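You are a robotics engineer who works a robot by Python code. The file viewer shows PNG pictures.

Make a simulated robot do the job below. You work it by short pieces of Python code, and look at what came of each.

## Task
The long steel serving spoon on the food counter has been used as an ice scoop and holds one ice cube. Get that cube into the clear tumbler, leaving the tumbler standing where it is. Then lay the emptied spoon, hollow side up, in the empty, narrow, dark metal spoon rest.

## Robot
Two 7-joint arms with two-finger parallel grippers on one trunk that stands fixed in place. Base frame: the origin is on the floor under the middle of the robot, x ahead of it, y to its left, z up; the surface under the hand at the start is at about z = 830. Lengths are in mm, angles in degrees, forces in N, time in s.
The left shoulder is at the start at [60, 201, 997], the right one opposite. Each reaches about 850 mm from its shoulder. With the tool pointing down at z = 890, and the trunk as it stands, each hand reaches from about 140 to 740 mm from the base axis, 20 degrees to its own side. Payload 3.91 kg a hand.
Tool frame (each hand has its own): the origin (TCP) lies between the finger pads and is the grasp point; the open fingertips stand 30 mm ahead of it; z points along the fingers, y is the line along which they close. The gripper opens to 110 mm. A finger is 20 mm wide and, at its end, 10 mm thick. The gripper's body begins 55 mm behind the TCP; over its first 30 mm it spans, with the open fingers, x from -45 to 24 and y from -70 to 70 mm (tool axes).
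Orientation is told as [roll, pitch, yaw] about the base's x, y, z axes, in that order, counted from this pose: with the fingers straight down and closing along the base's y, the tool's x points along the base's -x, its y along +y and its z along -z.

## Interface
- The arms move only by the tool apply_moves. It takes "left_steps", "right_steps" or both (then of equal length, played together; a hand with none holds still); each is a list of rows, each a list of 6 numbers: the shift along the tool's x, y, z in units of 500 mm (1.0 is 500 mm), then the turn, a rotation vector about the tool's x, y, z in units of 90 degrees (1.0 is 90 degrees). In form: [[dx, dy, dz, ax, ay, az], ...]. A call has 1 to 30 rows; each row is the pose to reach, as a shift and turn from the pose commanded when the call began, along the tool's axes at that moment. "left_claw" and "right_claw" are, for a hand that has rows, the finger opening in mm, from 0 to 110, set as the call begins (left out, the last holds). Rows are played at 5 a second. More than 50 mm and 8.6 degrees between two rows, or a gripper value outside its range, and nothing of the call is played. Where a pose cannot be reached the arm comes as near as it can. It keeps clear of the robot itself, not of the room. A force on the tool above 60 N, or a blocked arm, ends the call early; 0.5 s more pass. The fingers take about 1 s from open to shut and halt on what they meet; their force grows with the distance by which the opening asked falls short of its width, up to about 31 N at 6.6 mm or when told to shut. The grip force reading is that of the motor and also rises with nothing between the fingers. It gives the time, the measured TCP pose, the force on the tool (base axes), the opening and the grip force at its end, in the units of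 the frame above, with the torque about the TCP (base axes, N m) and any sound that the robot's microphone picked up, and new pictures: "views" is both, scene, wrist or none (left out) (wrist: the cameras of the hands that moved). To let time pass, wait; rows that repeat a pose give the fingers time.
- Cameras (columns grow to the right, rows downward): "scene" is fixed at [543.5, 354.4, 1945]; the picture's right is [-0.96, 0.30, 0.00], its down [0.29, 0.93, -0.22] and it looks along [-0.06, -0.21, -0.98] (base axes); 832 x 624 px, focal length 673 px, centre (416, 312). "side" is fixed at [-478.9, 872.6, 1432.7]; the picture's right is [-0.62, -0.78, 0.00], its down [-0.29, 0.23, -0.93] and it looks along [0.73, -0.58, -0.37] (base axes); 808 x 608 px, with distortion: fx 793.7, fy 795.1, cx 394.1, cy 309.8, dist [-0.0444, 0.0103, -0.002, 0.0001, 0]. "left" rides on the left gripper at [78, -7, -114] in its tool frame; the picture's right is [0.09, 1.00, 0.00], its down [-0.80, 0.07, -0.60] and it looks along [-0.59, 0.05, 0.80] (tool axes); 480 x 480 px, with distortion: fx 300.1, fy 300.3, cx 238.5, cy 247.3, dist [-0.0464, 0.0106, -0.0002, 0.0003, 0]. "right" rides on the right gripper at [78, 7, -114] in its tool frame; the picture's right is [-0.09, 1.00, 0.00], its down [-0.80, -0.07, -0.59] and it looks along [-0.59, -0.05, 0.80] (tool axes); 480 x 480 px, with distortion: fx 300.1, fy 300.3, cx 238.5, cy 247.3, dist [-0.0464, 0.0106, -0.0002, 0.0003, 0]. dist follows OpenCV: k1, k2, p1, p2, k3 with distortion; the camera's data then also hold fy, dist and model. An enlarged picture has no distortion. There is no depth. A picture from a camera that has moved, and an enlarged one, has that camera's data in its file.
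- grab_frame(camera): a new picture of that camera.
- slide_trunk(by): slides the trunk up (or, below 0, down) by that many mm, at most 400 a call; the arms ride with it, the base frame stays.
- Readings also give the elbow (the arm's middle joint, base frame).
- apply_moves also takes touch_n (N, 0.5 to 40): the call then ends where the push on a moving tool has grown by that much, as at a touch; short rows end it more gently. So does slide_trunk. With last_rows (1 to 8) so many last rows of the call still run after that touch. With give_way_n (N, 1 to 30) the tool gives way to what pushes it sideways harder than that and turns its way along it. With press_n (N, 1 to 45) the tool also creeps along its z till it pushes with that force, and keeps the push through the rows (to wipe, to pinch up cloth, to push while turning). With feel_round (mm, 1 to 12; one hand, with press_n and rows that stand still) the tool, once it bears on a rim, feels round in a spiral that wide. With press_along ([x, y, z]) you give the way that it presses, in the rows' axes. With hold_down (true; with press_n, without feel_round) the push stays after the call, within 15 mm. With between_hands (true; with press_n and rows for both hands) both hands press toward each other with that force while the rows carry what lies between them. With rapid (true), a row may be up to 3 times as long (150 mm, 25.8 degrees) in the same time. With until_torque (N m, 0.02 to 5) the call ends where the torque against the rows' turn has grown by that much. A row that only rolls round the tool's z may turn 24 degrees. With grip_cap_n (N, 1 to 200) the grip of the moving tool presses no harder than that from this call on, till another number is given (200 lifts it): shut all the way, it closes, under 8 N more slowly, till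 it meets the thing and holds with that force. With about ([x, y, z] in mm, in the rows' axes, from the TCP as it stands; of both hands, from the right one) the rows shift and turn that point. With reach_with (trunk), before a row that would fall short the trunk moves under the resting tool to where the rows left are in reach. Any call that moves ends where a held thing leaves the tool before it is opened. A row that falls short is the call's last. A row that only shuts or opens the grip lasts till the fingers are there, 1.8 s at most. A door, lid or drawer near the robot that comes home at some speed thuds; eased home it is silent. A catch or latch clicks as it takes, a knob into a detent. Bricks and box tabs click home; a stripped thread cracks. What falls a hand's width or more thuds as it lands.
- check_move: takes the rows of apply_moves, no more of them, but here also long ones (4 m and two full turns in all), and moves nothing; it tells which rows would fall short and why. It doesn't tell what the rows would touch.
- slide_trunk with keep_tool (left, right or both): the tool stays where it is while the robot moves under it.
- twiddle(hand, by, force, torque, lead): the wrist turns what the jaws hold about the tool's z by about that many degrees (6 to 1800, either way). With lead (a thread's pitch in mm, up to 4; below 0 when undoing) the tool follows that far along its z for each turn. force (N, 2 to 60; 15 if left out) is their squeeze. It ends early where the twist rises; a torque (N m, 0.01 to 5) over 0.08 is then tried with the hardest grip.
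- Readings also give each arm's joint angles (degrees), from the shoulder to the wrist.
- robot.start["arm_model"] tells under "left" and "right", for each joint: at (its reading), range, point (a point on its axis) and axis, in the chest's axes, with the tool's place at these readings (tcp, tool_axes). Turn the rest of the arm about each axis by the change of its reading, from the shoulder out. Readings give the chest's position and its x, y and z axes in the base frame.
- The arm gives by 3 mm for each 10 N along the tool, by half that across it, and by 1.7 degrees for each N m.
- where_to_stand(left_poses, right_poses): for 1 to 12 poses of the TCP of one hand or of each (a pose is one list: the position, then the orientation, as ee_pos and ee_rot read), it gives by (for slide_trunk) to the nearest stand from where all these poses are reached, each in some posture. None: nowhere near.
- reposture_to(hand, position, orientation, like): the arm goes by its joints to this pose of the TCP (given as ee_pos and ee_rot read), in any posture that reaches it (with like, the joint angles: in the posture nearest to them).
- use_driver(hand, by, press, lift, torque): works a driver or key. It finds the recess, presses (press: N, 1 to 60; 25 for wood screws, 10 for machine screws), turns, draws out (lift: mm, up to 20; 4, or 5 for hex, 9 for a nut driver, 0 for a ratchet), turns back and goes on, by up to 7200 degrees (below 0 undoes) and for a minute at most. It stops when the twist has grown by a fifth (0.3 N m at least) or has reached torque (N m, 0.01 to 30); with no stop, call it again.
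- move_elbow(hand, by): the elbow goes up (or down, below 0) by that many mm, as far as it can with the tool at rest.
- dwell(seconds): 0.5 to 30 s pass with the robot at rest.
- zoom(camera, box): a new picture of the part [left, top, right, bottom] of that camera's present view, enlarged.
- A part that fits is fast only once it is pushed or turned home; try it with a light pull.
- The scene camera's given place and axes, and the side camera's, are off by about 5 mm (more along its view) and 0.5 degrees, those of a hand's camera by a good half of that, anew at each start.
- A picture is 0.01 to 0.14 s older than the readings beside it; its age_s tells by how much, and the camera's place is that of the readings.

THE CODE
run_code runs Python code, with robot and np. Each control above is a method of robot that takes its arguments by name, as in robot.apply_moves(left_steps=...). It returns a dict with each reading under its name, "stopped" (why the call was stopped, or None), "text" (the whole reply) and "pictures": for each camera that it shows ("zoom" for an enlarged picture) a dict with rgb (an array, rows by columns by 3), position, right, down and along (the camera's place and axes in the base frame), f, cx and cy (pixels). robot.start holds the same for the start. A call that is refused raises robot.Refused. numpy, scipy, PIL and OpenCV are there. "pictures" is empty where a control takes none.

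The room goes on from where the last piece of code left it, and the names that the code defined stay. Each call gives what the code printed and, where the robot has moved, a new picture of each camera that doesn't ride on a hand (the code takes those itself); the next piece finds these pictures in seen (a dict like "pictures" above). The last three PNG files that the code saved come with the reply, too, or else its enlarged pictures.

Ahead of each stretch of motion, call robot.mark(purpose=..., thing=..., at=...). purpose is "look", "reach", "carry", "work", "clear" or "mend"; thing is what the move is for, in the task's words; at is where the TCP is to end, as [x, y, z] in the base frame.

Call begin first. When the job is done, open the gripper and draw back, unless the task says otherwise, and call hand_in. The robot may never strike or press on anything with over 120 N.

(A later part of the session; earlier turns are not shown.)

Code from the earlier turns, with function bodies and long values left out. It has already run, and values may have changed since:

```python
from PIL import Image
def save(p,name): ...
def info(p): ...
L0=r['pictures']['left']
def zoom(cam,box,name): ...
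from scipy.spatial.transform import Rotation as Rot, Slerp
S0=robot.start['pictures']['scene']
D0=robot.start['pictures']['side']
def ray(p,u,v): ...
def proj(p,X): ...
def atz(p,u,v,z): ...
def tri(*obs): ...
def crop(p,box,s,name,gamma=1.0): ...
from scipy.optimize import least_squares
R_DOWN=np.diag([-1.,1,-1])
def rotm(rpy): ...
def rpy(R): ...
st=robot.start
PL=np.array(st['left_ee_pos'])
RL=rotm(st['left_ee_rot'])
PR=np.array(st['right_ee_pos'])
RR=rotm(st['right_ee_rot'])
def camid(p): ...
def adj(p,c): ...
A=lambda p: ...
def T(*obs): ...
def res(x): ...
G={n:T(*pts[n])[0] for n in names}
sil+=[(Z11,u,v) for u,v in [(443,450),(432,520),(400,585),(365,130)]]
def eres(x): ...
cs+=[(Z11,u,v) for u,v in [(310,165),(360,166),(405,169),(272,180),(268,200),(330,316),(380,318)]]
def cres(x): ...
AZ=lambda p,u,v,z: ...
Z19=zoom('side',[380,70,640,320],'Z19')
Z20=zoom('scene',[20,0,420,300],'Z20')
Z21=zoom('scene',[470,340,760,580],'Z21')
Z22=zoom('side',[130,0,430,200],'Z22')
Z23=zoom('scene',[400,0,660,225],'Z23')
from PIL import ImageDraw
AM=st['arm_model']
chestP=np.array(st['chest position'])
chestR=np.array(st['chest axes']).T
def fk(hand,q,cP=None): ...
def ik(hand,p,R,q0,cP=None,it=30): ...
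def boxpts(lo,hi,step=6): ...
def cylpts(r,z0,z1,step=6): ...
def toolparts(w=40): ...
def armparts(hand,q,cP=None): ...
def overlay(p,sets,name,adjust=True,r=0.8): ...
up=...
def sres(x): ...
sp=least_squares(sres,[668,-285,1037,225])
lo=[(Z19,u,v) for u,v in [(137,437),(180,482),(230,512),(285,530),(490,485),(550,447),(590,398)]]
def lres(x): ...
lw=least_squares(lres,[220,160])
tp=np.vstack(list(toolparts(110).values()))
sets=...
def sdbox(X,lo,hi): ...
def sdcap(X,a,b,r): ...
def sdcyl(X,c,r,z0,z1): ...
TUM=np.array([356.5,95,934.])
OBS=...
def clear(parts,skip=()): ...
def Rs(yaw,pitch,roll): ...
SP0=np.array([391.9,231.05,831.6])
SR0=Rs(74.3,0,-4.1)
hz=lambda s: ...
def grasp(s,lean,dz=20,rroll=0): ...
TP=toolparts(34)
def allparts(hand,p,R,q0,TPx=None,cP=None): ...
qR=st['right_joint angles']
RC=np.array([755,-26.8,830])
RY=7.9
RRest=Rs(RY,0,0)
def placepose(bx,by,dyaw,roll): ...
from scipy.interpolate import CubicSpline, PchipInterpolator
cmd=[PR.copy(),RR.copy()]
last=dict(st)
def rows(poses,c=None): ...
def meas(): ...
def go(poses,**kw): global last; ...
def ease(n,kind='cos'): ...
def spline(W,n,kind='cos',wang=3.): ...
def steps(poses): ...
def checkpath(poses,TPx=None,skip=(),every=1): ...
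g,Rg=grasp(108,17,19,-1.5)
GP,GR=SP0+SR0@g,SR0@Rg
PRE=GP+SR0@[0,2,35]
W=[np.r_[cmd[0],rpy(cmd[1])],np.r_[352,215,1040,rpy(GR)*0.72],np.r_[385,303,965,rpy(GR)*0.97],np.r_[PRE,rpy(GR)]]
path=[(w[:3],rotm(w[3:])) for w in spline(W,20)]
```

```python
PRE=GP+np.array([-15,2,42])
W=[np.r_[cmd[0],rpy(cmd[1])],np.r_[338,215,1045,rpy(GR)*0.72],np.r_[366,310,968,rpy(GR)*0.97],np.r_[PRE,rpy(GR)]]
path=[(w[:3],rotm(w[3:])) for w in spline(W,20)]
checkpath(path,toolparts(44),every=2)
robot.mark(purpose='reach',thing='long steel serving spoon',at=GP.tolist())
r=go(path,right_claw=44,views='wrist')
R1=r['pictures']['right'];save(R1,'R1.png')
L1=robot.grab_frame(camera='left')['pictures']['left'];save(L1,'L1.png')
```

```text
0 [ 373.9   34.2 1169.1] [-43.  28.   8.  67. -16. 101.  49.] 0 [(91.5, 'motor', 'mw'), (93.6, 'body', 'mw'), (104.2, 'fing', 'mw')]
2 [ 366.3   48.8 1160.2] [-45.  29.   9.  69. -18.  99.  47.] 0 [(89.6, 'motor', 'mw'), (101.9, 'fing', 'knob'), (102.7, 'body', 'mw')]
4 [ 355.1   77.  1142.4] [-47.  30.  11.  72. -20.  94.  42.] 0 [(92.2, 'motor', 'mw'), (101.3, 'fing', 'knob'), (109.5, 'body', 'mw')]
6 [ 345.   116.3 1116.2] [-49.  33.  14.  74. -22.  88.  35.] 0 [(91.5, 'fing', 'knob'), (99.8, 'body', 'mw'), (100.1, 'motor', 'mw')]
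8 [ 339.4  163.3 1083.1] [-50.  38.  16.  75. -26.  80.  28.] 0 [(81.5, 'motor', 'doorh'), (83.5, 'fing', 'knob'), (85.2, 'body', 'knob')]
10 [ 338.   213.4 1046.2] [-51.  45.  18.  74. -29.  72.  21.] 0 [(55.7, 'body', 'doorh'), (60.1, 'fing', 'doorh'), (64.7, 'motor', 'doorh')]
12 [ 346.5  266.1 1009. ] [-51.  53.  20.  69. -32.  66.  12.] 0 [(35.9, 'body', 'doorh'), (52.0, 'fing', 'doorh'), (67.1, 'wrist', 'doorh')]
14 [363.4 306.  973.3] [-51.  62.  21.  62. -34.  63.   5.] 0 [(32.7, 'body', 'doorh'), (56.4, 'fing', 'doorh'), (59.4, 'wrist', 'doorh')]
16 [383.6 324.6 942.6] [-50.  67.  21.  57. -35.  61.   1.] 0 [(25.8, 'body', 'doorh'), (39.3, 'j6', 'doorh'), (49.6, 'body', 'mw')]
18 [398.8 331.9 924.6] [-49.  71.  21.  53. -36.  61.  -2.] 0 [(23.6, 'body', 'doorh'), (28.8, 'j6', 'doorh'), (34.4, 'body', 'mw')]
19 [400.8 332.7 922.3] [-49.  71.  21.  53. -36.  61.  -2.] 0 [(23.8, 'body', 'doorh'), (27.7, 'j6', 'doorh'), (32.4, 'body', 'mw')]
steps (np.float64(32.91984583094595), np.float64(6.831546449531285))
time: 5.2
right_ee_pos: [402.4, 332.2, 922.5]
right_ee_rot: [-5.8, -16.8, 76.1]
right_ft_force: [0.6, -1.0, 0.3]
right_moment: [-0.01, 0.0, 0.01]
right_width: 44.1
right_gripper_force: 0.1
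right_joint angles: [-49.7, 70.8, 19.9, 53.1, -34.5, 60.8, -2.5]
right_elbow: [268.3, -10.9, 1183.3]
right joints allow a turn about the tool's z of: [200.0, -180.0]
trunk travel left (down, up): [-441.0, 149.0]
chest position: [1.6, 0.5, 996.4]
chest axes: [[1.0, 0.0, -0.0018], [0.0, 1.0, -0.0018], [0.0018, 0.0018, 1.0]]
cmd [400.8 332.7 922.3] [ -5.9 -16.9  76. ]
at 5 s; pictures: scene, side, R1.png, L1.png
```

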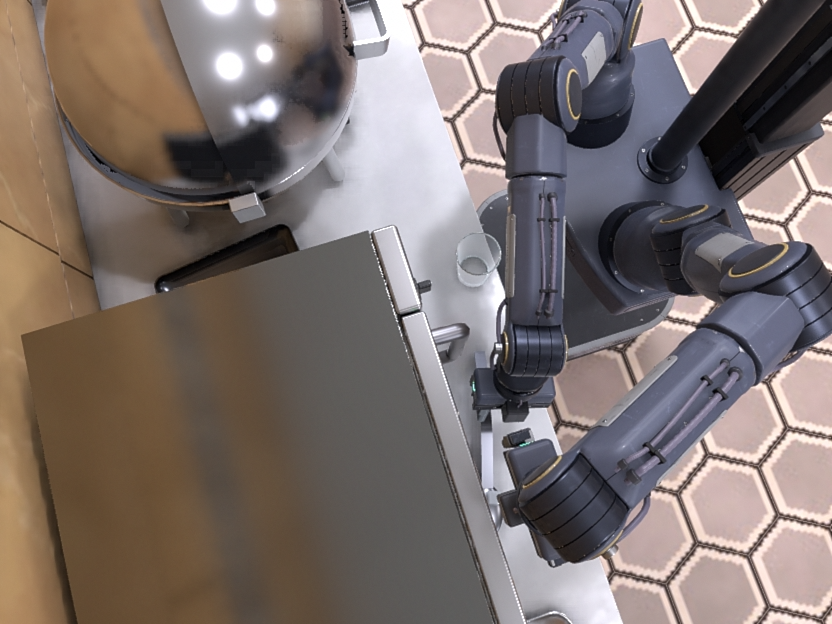

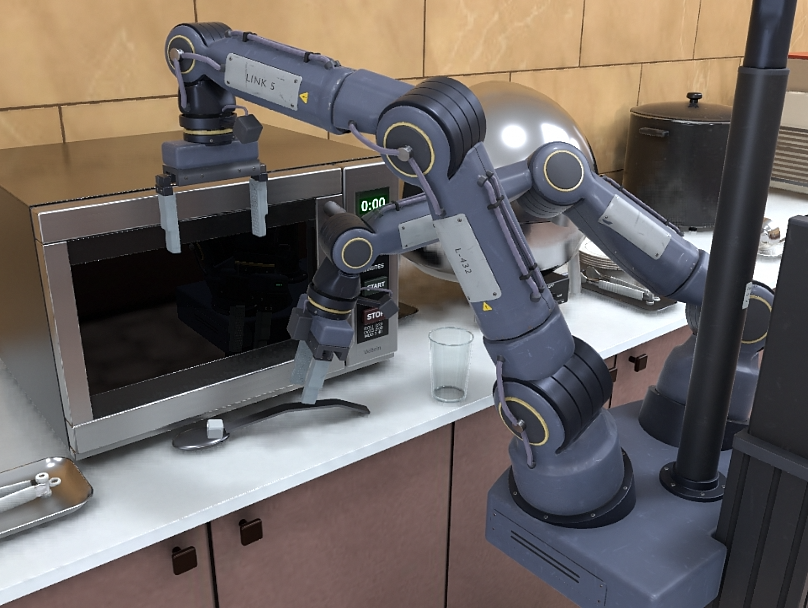

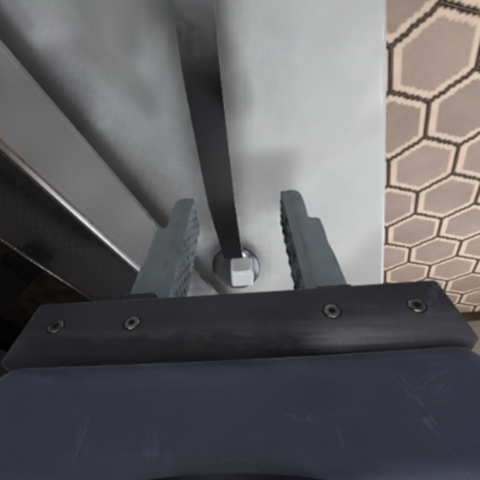

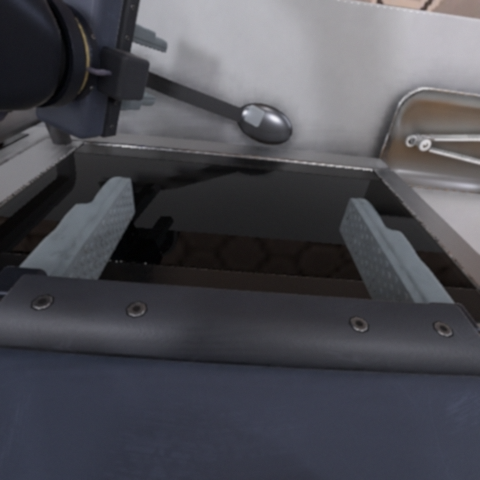

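```python
def camid(p):
    P=np.array(p['position']);d=[np.linalg.norm(P-np.array(q['position'])) for q in (S0,D0,L0)]
    return int(np.argmin(d)) if min(d)<40 else 3
def spoonpts():
    s=np.linspace(0,221.5,45);h=np.array([[a,y,hz(a)+1.7] for a in s for y in(-9,9)])
    a=np.linspace(0,2*np.pi,40);b=np.stack([256+41*np.cos(a),25.2*np.sin(a),7+0*a],1)
    return np.vstack([h,b])
SPTS=spoonpts()
Y1=zoom('right',[120,20,380,280],'Y1')
Y2=zoom('right',[197,225,277,305],'Y2')
p,R=meas()
fp=np.array([[x,y,z] for x in(-9,9) for y in(-22,22) for z in(30,20,10,0,-10,-20)])
overlay(Y1,[(SPTS@SR0.T+SP0,'red'),(fp@R.T+p,'lime')],'o1')
crop(Y2,(0,0,480,480),2,'c2')
Y3=zoom('side',[250,330,390,435],'Y3')
overlay(Y3,[(SPTS@SR0.T+SP0,'red'),(fp@R.T+p,'lime')],'Y3')
```

```text
Y1 {'position': [357.4, 232.2, 1007.1], 'right': [-0.9351, 0.347, -0.0711], 'down': [0.1523, 0.5752, 0.8038], 'along': [0.3198, 0.7408, -0.5907], 'f': 537.3, 'cx': 218.6, 'cy': 420.1, 'age_s': 0.04, 'rgb': None} (480, 480, 3)
Y2 {'position': [357.4, 232.2, 1007.1], 'right': [-0.9351, 0.347, -0.0711], 'down': [0.1523, 0.5752, 0.8038], 'along': [0.3198, 0.7408, -0.5907], 'f': 1794.9, 'cx': 249.0, 'cy': 133.8, 'age_s': 0.04, 'rgb': None} (480, 480, 3)
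Y3 {'position': [-478.9, 872.6, 1432.7], 'right': [-0.6223, -0.7828, 0.0], 'down': [-0.2872, 0.2283, -0.9303], 'along': [0.7282, -0.5789, -0.3669], 'f': 4567.2, 'cx': 831.7, 'cy': -114.6, 'age_s': 0.081, 'rgb': None} (609, 808, 3)
at 5 s; pictures: o1.png, c2.png, Y3.png
```

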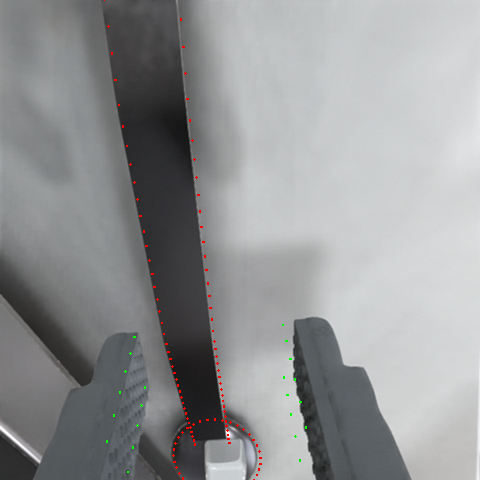

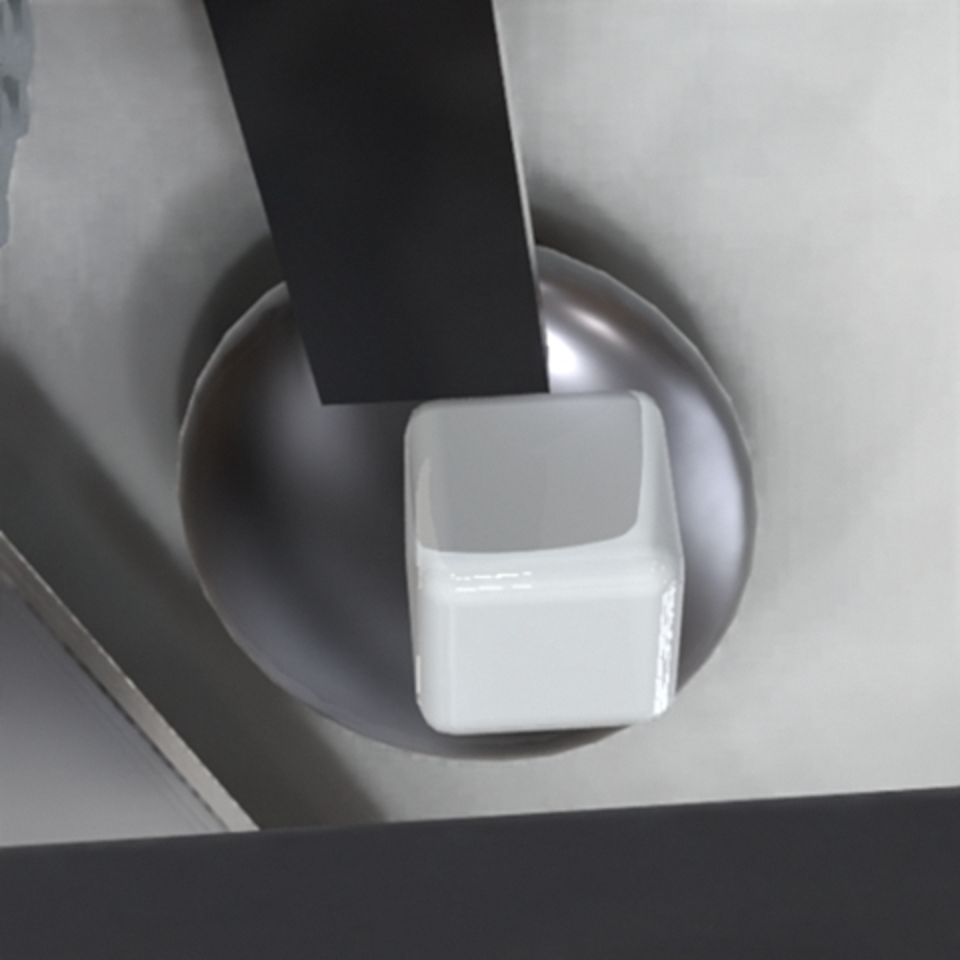

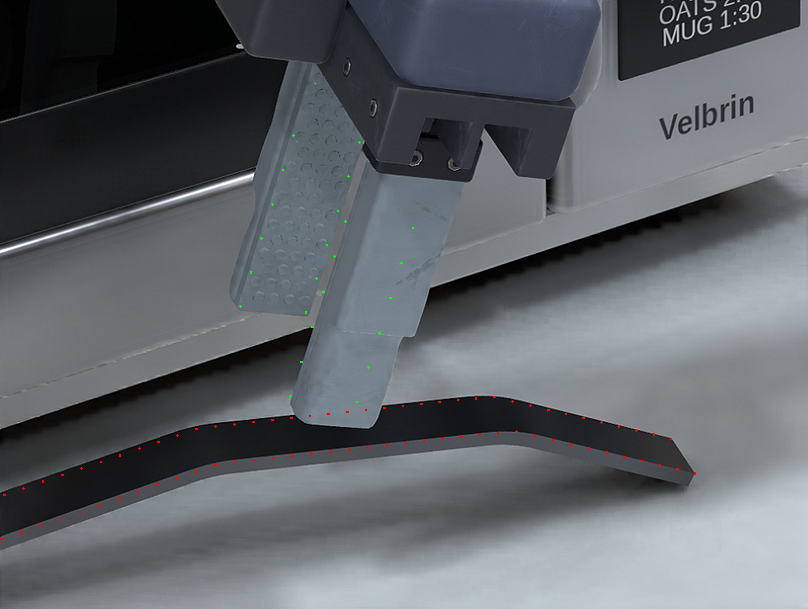

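```python
# shift of this view so that the neck corners match
nk=proj(A(Y2),np.array([G['neckN'],G['neckF']]));off=np.array([[549,394],[323,405]])/2-nk;print(off);off=off.mean(0)
cs2=[(Y2,u/2-off[0],v/2-off[1]) for u,v in [(430,400),(530,395),(635,391),(657,405),(672,490),(684,580),(679,650),(672,705),(650,722),(540,728),(440,733),(419,712),(412,600),(404,450),(410,415)]]
cr=[ray(A(p),u,v) for p,u,v in cs+cs2]
cf=least_squares(cres,[449,460,855,71,-5,-5,10,10,2.5]);print(cf.x,np.abs(cf.fun).max())
Rc=Rot.from_euler('ZYX',cf.x[3:6],degrees=True).as_matrix()
print('in spoon',SR0.T@(cf.x[:3]-SP0),Rot.from_matrix(SR0.T@Rc).as_euler('ZYX',degrees=True))
sil2=[(Y2,u/2-off[0],v/2-off[1]) for u,v in [(280,285),(210,360),(179,470),(195,575),(260,672),(370,740),(480,760),(600,738),(690,680),(745,580),(757,490),(725,385),(650,300),(550,248)]]
rays=[ray(A(p),u,v) for p,u,v in sil+sil2]
e=least_squares(eres,[460,478,838,74,0,0,38,25,7]);print(e.x,np.abs(e.fun).max(),SR0.T@(e.x[:3]-SP0))
GP1=GP+np.array([0.9,-0.25,0])
W=[np.r_[cmd[0],rpy(GR)],np.r_[GP1+[-3.5,0.8,20],rpy(GR)],np.r_[GP1,rpy(GR)]]
path=[(w[:3],rotm(w[3:])) for w in spline(W,7)]
checkpath(path,toolparts(44),every=2)
r=go(path,right_claw=36)
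Y4=zoom('right',[140,80,340,280],'Y4')
p,R=meas()
fp=np.array([[x,y,z] for x in(-9,9) for y in(-18,18) for z in(30,20,10,0,-10,-20)])
crop(Y4,(0,0,480,480),2,'c2')
Y3=zoom('side',[250,330,390,435],'Y3')
overlay(Y4,[(SPTS@SR0.T+SP0,'red'),(fp@R.T+p,'lime')],'o1')
```

```text
[[ -1.7 -14. ]
 [ -0.6 -13.8]]
[448.9 460.8 855.   70.3  -9.   -7.6  10.3  10.3   2.4] 0.707260339361446
in spoon [236.6   5.5  23.9] [-4.6 -8.7 -3.4]
[462.5 477.  839.   73.2   0.6  -4.4  41.1  25.2  10.2] 1.209634073900581 [255.9  -1.9   7.3]
0 [402.3 332.6 920.4] [-50.  72.  20.  52. -35.  61.  -3.] 0 [(23.3, 'body', 'doorh'), (26.3, 'j6', 'doorh'), (30.9, 'body', 'mw')]
2 [410.7 331.7 907.1] [-49.  73.  20.  52. -35.  60.  -3.] 0 [(19.4, 'j6', 'doorh'), (21.4, 'body', 'doorh'), (22.5, 'body', 'mw')]
4 [415.8 330.8 889. ] [-48.  75.  19.  52. -35.  58.  -3.] 0 [(15.4, 'j6', 'doorh'), (17.4, 'body', 'mw'), (20.9, 'body', 'doorh')]
6 [416.7 330.5 880.3] [-48.  75.  19.  52. -35.  57.  -3.] 0 [(14.6, 'j6', 'doorh'), (15.7, 'fing', 'counter'), (16.5, 'body', 'mw')]
steps (np.float64(9.84236424410213), np.float64(1.918313443750619e-14))
time: 6.9
right_ee_pos: [416.9, 329.0, 880.6]
right_ee_rot: [-5.7, -17.1, 76.0]
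right_ft_force: [-0.5, 0.9, 0.7]
right_moment: [0.04, -0.01, -0.01]
right_width: 36.2
right_gripper_force: 0.0
right_joint angles: [-47.8, 74.0, 18.7, 54.1, -35.3, 55.8, -3.1]
right_elbow: [278.3, -7.0, 1166.3]
right joints allow a turn about the tool's z of: [200.0, -180.0]
trunk travel left (down, up): [-441.0, 149.0]
chest position: [1.6, 0.5, 996.4]
chest axes: [[1.0, 0.0, -0.0019], [0.0, 1.0, -0.0018], [0.0019, 0.0018, 1.0]]
cmd [416.7 330.5 880.3] [ -5.9 -16.9  76. ]
Y4 {'position': [372.8, 230.0, 964.8], 'right': [-0.935, 0.3476, -0.0698], 'down': [0.1513, 0.5691, 0.8082], 'along': [0.3207, 0.7452, -0.5847], 'f': 707.1, 'cx': 236.5, 'cy': 401.7, 'age_s': 0.018, 'rgb': None} (480, 480, 3)
Y3 {'position': [-478.9, 872.6, 1432.7], 'right': [-0.6223, -0.7828, 0.0], 'down': [-0.2872, 0.2283, -0.9303], 'along': [0.7282, -0.5789, -0.3669], 'f': 4567.2, 'cx': 831.7, 'cy': -114.6, 'age_s': 0.092, 'rgb': None} (609, 808, 3)
at 7 s; pictures: scene, side, c2.png, Y3.png, o1.png
```

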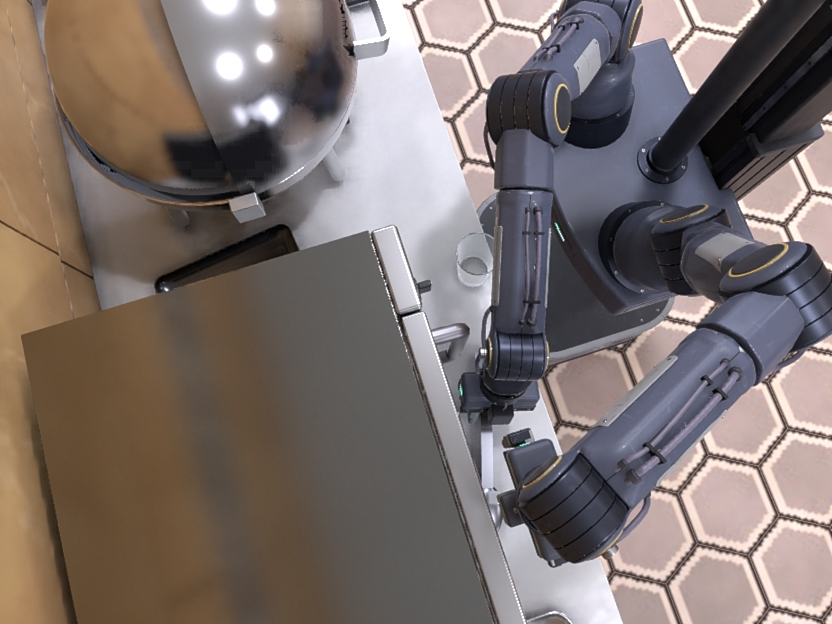

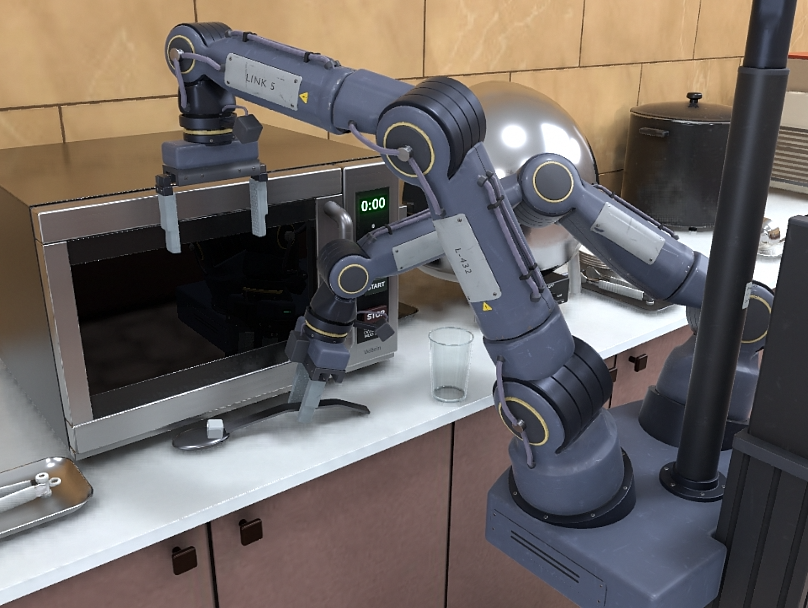

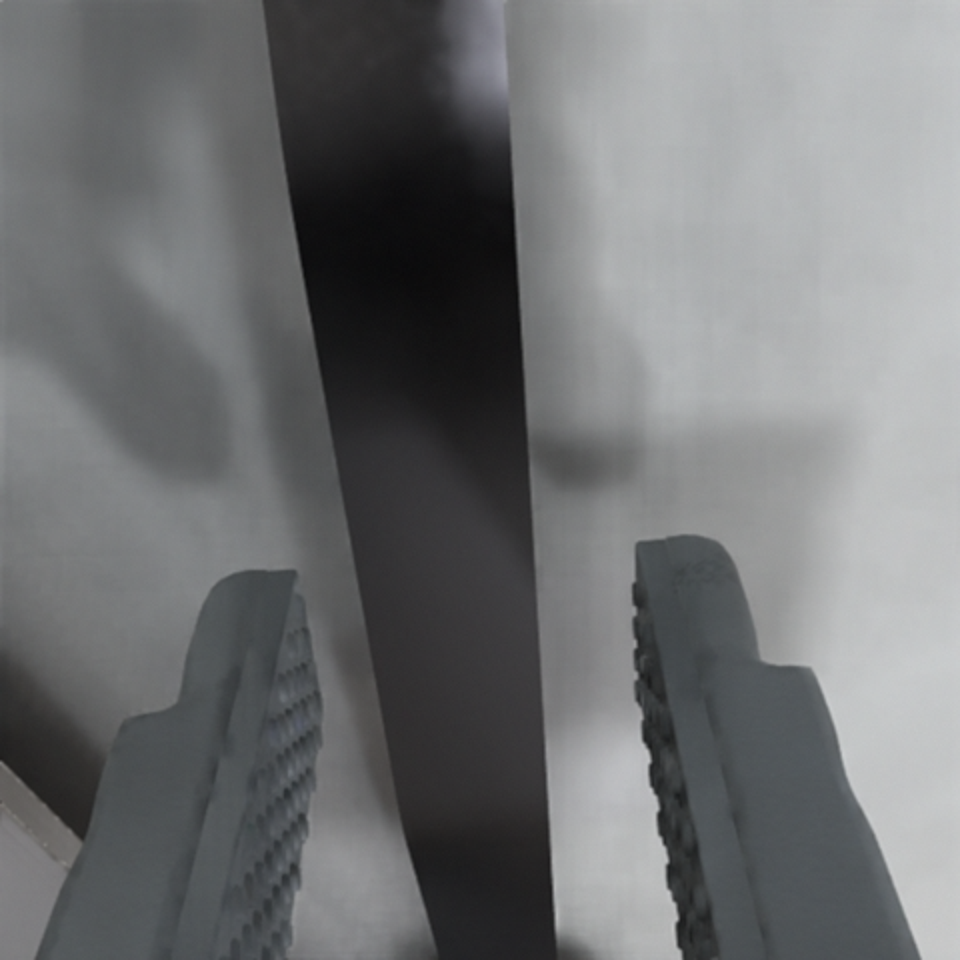

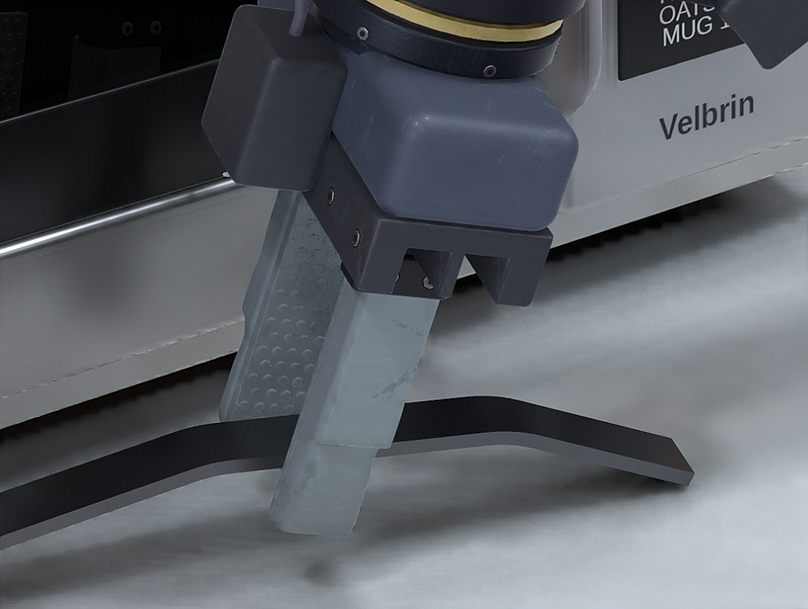

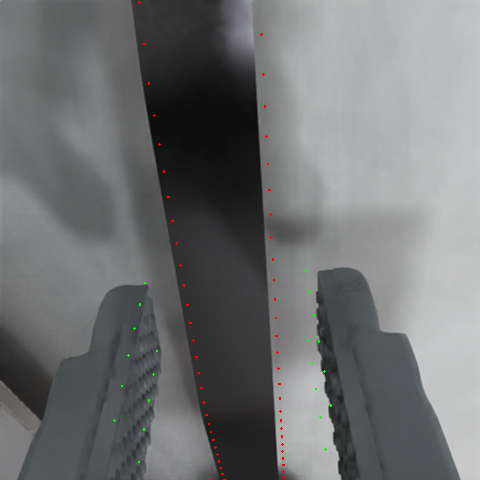

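```python
P2=cmd[0]+cmd[1]@[0,-1.2,0]
r=go([(P2,GR)]*4,right_claw=0,grip_cap_n=6)
Y4=zoom('right',[140,100,340,300],'Y4')
Y5=zoom('side',[160,330,400,510],'Y5')
Y6=zoom('left',[225,85,305,165],'Y6')
```

```text
time: 8.1
right_ee_pos: [417.6, 328.4, 882.3]
right_ee_rot: [-5.7, -16.8, 76.1]
right_ft_force: [-0.6, -0.6, -0.2]
right_mean force: [-0.14, 0.12, 0.08]
right_moment: [0.01, 0.02, 0.01]
right_width: 20.5
right_gripper_force: 0.1
right_joint angles: [-47.8, 74.2, 18.7, 53.7, -35.2, 56.3, -3.4]
right_elbow: [274.7, -5.2, 1166.1]
right joints allow a turn about the tool's z of: [200.0, -180.0]
trunk travel left (down, up): [-441.0, 149.0]
chest position: [1.6, 0.4, 996.4]
chest axes: [[1.0, 0.0, -0.0018], [0.0, 1.0, -0.0017], [0.0018, 0.0017, 1.0]]
cmd [417.9 330.2 880.4] [ -5.9 -16.9  76. ]
Y4 {'position': [373.7, 229.8, 966.6], 'right': [-0.9345, 0.3491, -0.0703], 'down': [0.1537, 0.5736, 0.8045], 'along': [0.3212, 0.741, -0.5897], 'f': 709.2, 'cx': 236.3, 'cy': 353.9, 'age_s': 0.039, 'rgb': None} (480, 480, 3)
Y5 {'position': [-478.9, 872.6, 1432.7], 'right': [-0.6223, -0.7828, 0.0], 'down': [-0.2872, 0.2283, -0.9303], 'along': [0.7282, -0.5789, -0.3669], 'f': 2651.7, 'cx': 788.2, 'cy': -65.9, 'age_s': 0.037, 'rgb': None} (609, 808, 3)
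Y6 {'position': [357.6, 433.7, 1276.2], 'right': [-0.0887, 0.996, -0.0017], 'down': [0.8015, 0.0725, 0.5937], 'along': [0.5914, 0.0513, -0.8047], 'f': 1755.0, 'cx': 82.6, 'cy': 962.5, 'age_s': 0.023, 'rgb': None} (480, 480, 3)
at 9 s; pictures: scene, side, Y4.png, Y5.png, Y6.png
```

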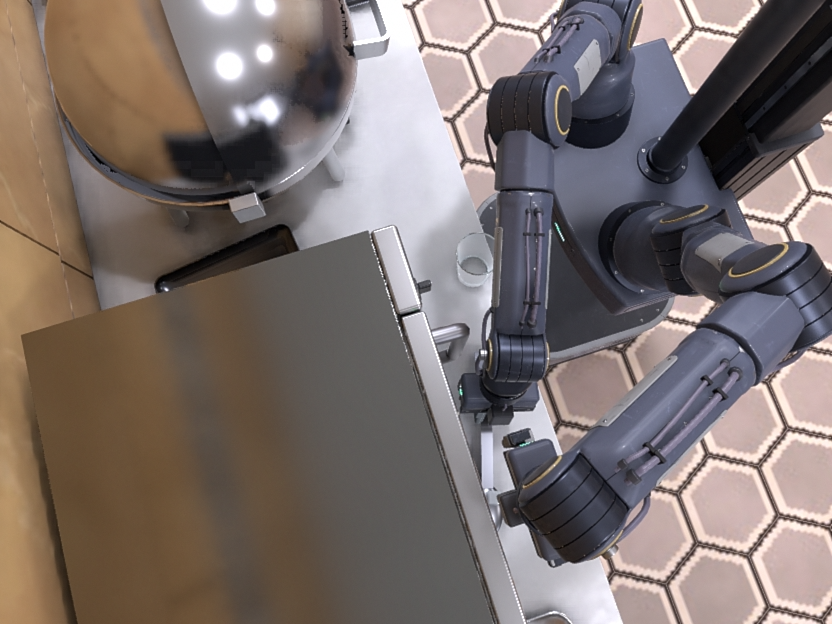

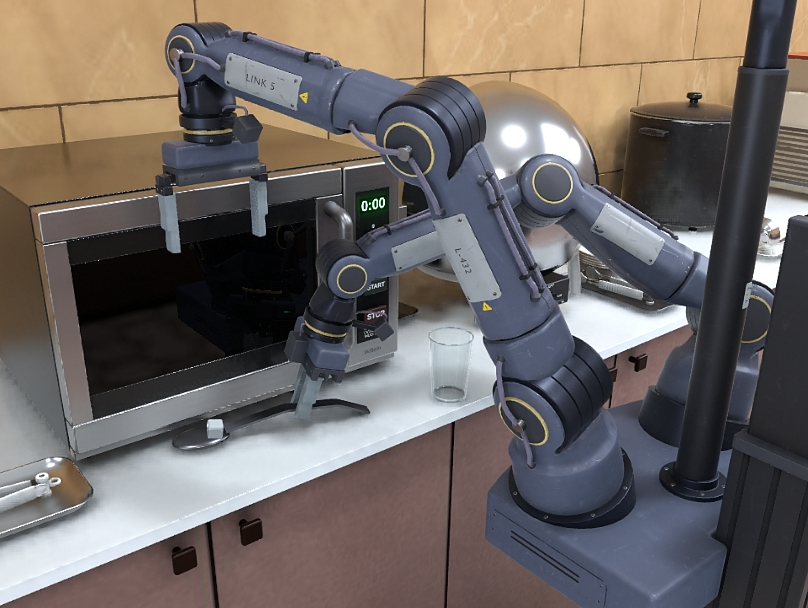

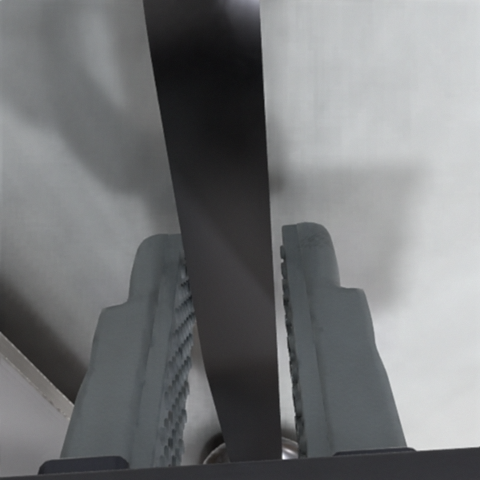

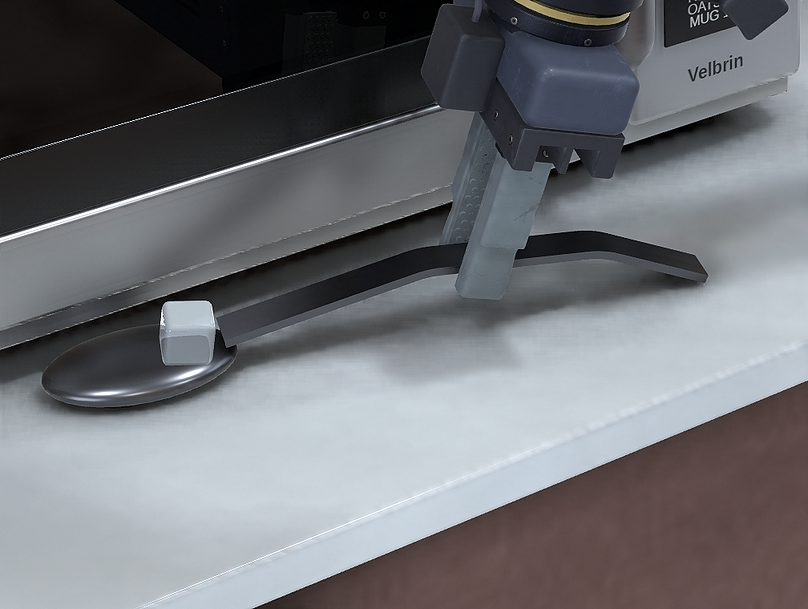

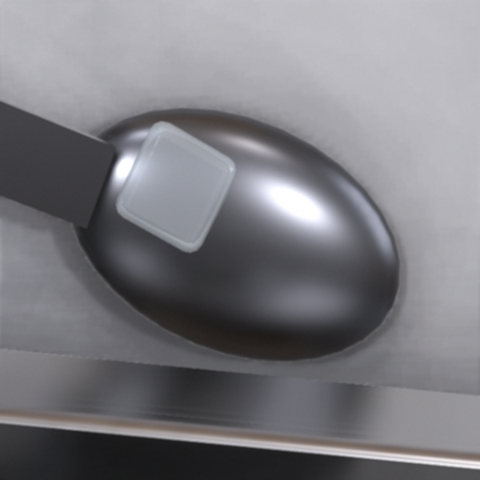

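```python
r=go([(P2,GR)]*3,right_claw=0,grip_cap_n=200)
Y4=zoom('right',[140,100,340,300],'Y4')
Y5=zoom('side',[160,330,400,510],'Y5')
Y6=zoom('left',[225,85,305,165],'Y6')
```

```text
time: 9.6
right_ee_pos: [417.5, 328.7, 882.3]
right_ee_rot: [-5.8, -16.9, 76.0]
right_ft_force: [0.0, -0.1, 0.0]
right_mean force: [0.29, -0.45, 0.02]
right_moment: [0.01, 0.0, -0.06]
right_width: 6.5
right_gripper_force: 31.6
right_joint angles: [-47.9, 74.1, 18.6, 53.9, -35.2, 56.1, -3.1]
right_elbow: [274.7, -5.2, 1166.1]
right joints allow a turn about the tool's z of: [200.0, -180.0]
trunk travel left (down, up): [-441.0, 149.0]
chest position: [1.6, 0.4, 996.4]
chest axes: [[1.0, 0.0, -0.0018], [0.0, 1.0, -0.0018], [0.0018, 0.0018, 1.0]]
cmd [417.9 330.2 880.4] [ -5.9 -16.9  76. ]
Y4 {'position': [372.7, 228.4, 966.0], 'right': [-0.9343, 0.3496, -0.071], 'down': [0.1527, 0.5718, 0.8061], 'along': [0.3224, 0.7421, -0.5876], 'f': 709.2, 'cx': 236.3, 'cy': 353.9, 'age_s': 0.037, 'rgb': None} (480, 480, 3)
Y5 {'position': [-478.9, 872.6, 1432.7], 'right': [-0.6223, -0.7828, 0.0], 'down': [-0.2872, 0.2283, -0.9303], 'along': [0.7282, -0.5789, -0.3669], 'f': 2651.7, 'cx': 788.2, 'cy': -65.9, 'age_s': 0.045, 'rgb': None} (609, 808, 3)
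Y6 {'position': [357.7, 433.6, 1276.3], 'right': [-0.0887, 0.996, -0.0017], 'down': [0.8015, 0.0725, 0.5936], 'along': [0.5914, 0.0513, -0.8047], 'f': 1755.0, 'cx': 82.6, 'cy': 962.5, 'age_s': 0.027, 'rgb': None} (480, 480, 3)
at 10 s; pictures: scene, side, Y4.png, Y5.png, Y6.png
```

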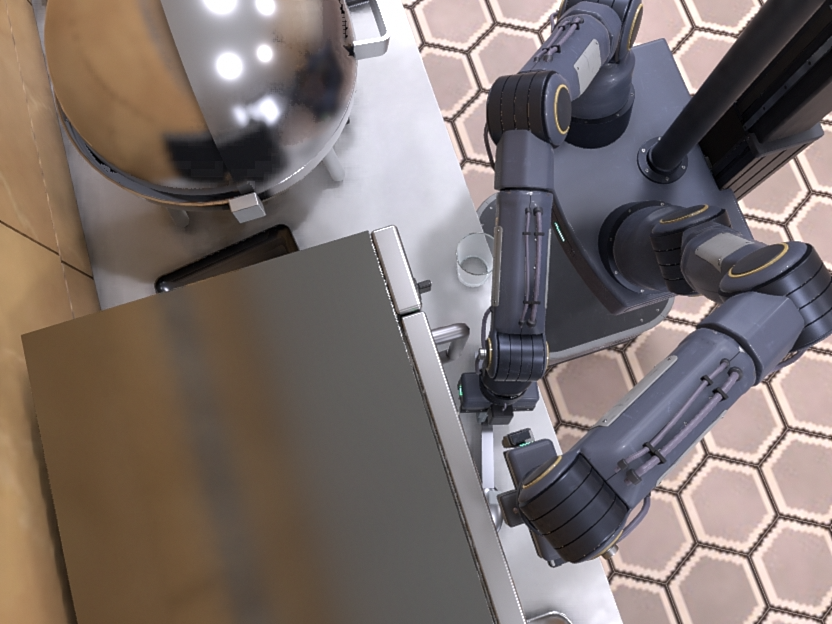

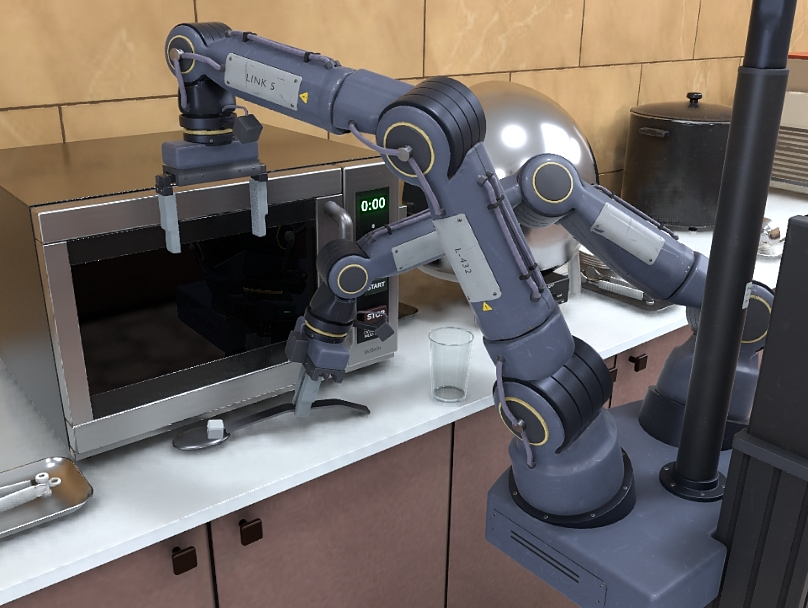

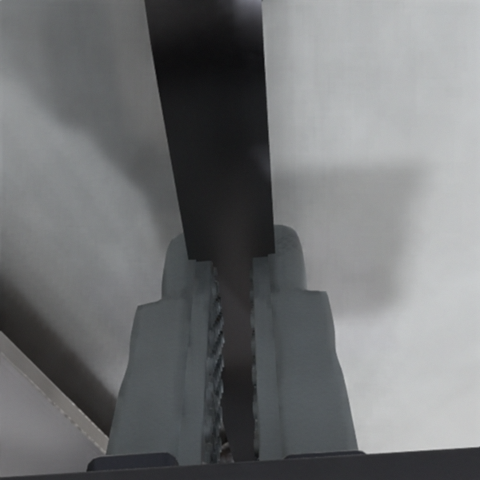

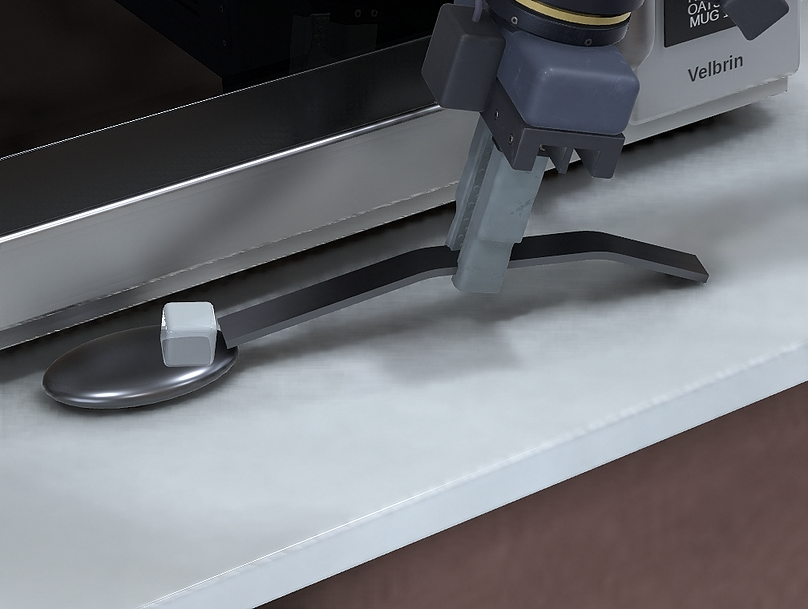

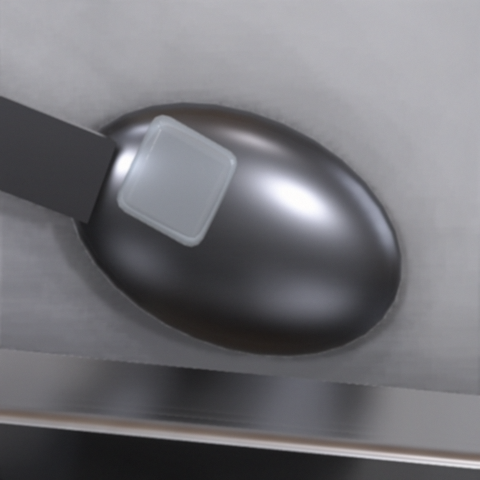

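```python
CUBE=np.array([236.6,5.5,23.9])
gS=SR0.T@(cmd[0]-SP0);RgS=SR0.T@cmd[1]
def from_spoon(w,ref=CUBE):
    R=Rs(*w[3:]);P=np.array(w[:3])-R@ref
    return P+R@gS,R@RgS
def held():
    d=toolparts(8);d['spoon']=(np.vstack([SPTS,SPTS-[0,0,4],[[256,0,-3]]])-gS)@RgS;return d
c0=SP0+SR0@CUBE
w0=np.r_[c0,74.3,0,-4.1]
w1=np.r_[c0+[-42,5,42],74.3,3.5,2.5]
Wp=spline([w0,np.r_[c0+[-9,1,15],74.3,0.7,-2.5],w1],12,'mj')
path=[from_spoon(w) for w in Wp]
checkpath(path,held(),skip=['counter'],every=2)
robot.mark(purpose='carry',thing='serving spoon with the ice cube',at=[255,15,1000])
r=go(path)
Y5=zoom('side',[160,310,400,490],'Y5')
Y6=zoom('left',[200,45,320,165],'Y6')
def spoon_now(w,ref=CUBE):
    R=Rs(*w[3:]);return np.array(w[:3])-R@ref,R
CUBEPTS=np.array([[x,y,z] for x in(-9,9) for y in(-9,9) for z in(-9,9)])@Rs(-4.6,-8.7,-3.4).T+CUBE
P,R=spoon_now(w1)
overlay(Y5,[(SPTS@R.T+P,'red'),(CUBEPTS@R.T+P,'blue')],'Y5')
overlay(Y6,[(SPTS@R.T+P,'red'),(CUBEPTS@R.T+P,'blue')],'Y6')
```

```text
0 [417.7 330.2 880.7] [-48.  75.  19.  52. -35.  57.  -4.] 0 [(-2.4, 'spoon', 'mw'), (13.6, 'j6', 'doorh'), (15.4, 'body', 'mw')]
2 [415.1 330.5 886.7] [-48.  75.  19.  52. -35.  58.  -4.] 0 [(0.6, 'spoon', 'mw'), (14.3, 'j6', 'doorh'), (17.4, 'body', 'mw')]
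4 [407.5 331.6 900.1] [-48.  74.  20.  51. -33.  61.  -4.] 0 [(9.5, 'spoon', 'mw'), (17.0, 'j6', 'doorh'), (21.8, 'body', 'doorh')]
6 [395.5 333.4 915.1] [-49.  73.  21.  49. -32.  64.  -4.] 0 [(22.3, 'j6', 'doorh'), (23.2, 'spoon', 'mw'), (25.2, 'body', 'doorh')]
8 [384.4 335.2 925.7] [-50.  73.  22.  48. -30.  67.  -4.] 0 [(27.9, 'j6', 'doorh'), (30.0, 'body', 'doorh'), (35.7, 'fore', 'doorh')]
10 [379.4 336.  929.5] [-50.  73.  23.  47. -30.  68.  -4.] 0 [(30.5, 'j6', 'doorh'), (32.5, 'body', 'doorh'), (38.1, 'fore', 'doorh')]
11 [379.1 336.1 929.7] [-50.  73.  23.  47. -30.  68.  -4.] 0 [(30.7, 'j6', 'doorh'), (32.7, 'body', 'doorh'), (38.2, 'fore', 'doorh')]
steps (np.float64(9.698196347726604), np.float64(1.187247203636331))
time: 11.9
right_ee_pos: [384.6, 333.3, 925.9]
right_ee_rot: [0.1, -14.1, 74.5]
right_ft_force: [-1.0, -0.1, 0.2]
right_moment: [0.0, 0.01, -0.01]
right_width: 0.0
right_gripper_force: 24.2
right_joint angles: [-49.6, 72.2, 22.1, 49.6, -30.3, 66.4, -3.9]
right_elbow: [265.8, -8.8, 1180.6]
right joints allow a turn about the tool's z of: [200.0, -180.0]
trunk travel left (down, up): [-441.0, 149.0]
chest position: [1.6, 0.4, 996.4]
chest axes: [[1.0, 0.0, -0.0018], [0.0, 1.0, -0.0018], [0.0018, 0.0018, 1.0]]
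stopped in row 10 (right hand): the held thing left the tool; the commanded pose is now the measured one
cmd [384.6 333.3 925.9] [  0.1 -14.1  74.5]
Y5 {'position': [-478.9, 872.6, 1432.7], 'right': [-0.6223, -0.7828, 0.0], 'down': [-0.2872, 0.2283, -0.9303], 'along': [0.7282, -0.5789, -0.3669], 'f': 2653.6, 'cx': 788.2, 'cy': 1.1, 'age_s': 0.08, 'rgb': None} (609, 808, 3)
Y6 {'position': [357.7, 433.6, 1276.2], 'right': [-0.0887, 0.996, -0.0017], 'down': [0.8015, 0.0724, 0.5936], 'along': [0.5913, 0.0513, -0.8047], 'f': 1160.2, 'cx': 154.9, 'cy': 798.9, 'age_s': 0.029, 'rgb': None} (480, 480, 3)
at 12 s; pictures: scene, side, Y5.png, Y6.png
```

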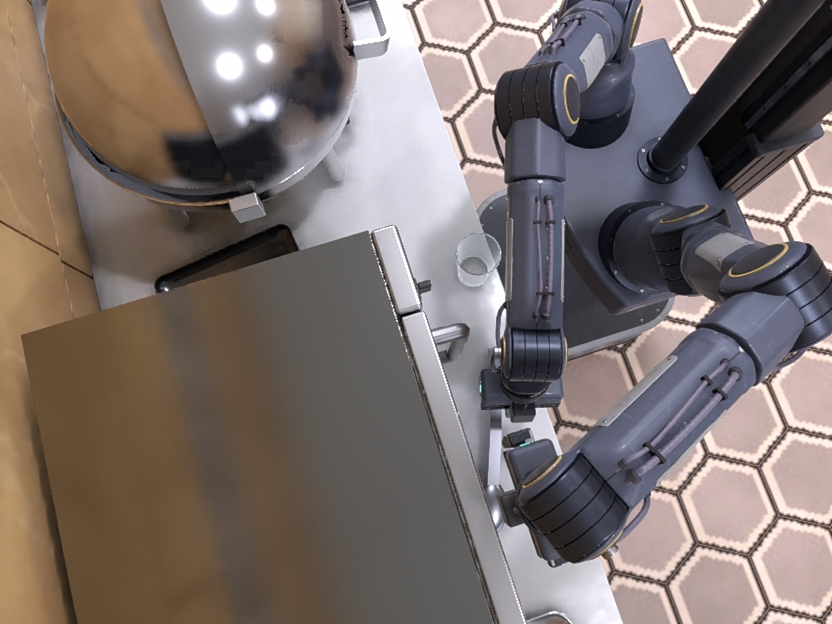

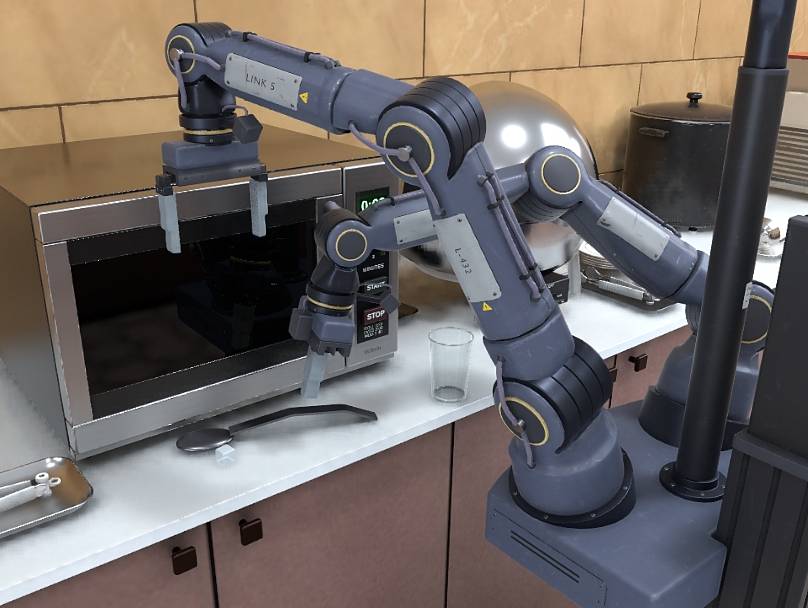

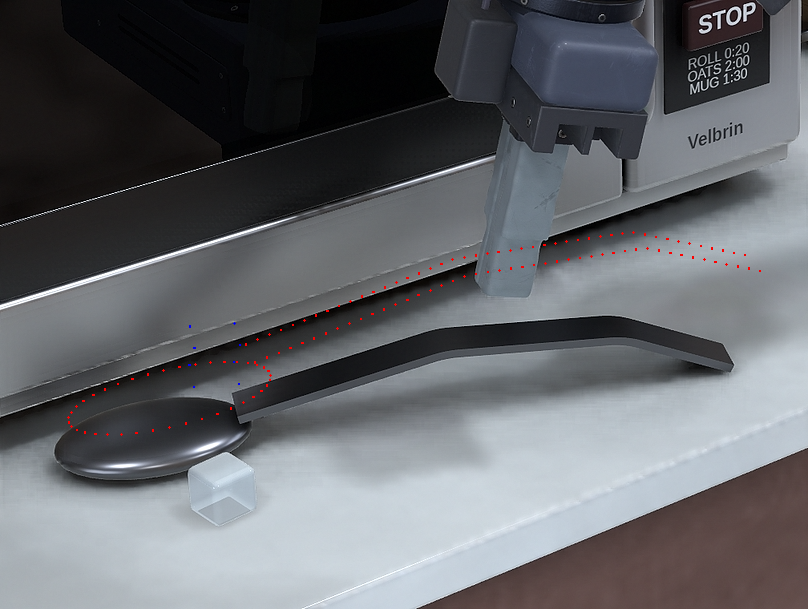

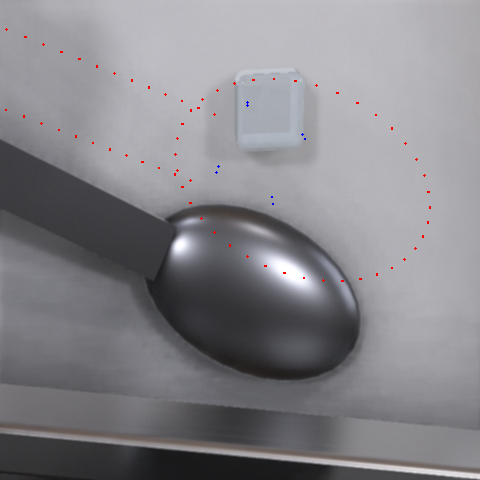

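```python
print(last['text'])
X1=zoom('side',[155,395,285,485],'X1')
X2=zoom('side',[265,365,395,455],'X2')
X3=zoom('left',[215,55,315,155],'X3')
```

```text
time: 11.9
left_ee_pos: [434.9, 440.3, 1160.3]
left_ee_rot: [-0.1, 0.1, 0.0]
left_ft_force: [0.5, 1.0, -0.7]
left_moment: [-0.03, 0.0, 0.01]
left_width: 110.0
left_gripper_force: 0.1
left_joint angles: [5.9, 15.7, -12.5, 55.2, -16.1, 102.7, -22.3]
left_elbow: [151.4, 322.7, 1300.1]
right_ee_pos: [384.6, 333.3, 925.9]
right_ee_rot: [0.1, -14.1, 74.5]
right_ft_force: [-1.0, -0.1, 0.2]
right_moment: [0.0, 0.01, -0.01]
right_width: 0.0
right_gripper_force: 24.2
right_joint angles: [-49.6, 72.2, 22.1, 49.6, -30.3, 66.4, -3.9]
right_elbow: [265.8, -8.8, 1180.6]
right joints allow a turn about the tool's z of: [200.0, -180.0]
trunk travel left (down, up): [-441.0, 149.0]
chest position: [1.6, 0.4, 996.4]
chest axes: [[1.0, 0.0, -0.0018], [0.0, 1.0, -0.0018], [0.0018, 0.0018, 1.0]]
stopped in row 10 (right hand): the held thing left the tool; the commanded pose is now the measured one
X1 {'position': [-478.9, 872.6, 1432.7], 'right': [-0.6223, -0.7828, 0.0], 'down': [-0.2872, 0.2283, -0.9303], 'along': [0.7282, -0.5789, -0.3669], 'f': 4874.9, 'cx': 1479.1, 'cy': -498.8, 'age_s': 0.08, 'rgb': None} (609, 808, 3)
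X2 {'position': [-478.9, 872.6, 1432.7], 'right': [-0.6223, -0.7828, 0.0], 'down': [-0.2872, 0.2283, -0.9303], 'along': [0.7282, -0.5789, -0.3669], 'f': 4915.8, 'cx': 802.1, 'cy': -316.9, 'age_s': 0.08, 'rgb': None} (609, 808, 3)
X3 {'position': [357.7, 433.6, 1276.2], 'right': [-0.0887, 0.996, -0.0017], 'down': [0.8015, 0.0724, 0.5936], 'along': [0.5913, 0.0513, -0.8047], 'f': 1392.9, 'cx': 114.5, 'cy': 910.0, 'age_s': 0.029, 'rgb': None} (480, 480, 3)
at 12 s; pictures: X1.png, X2.png, X3.png
```

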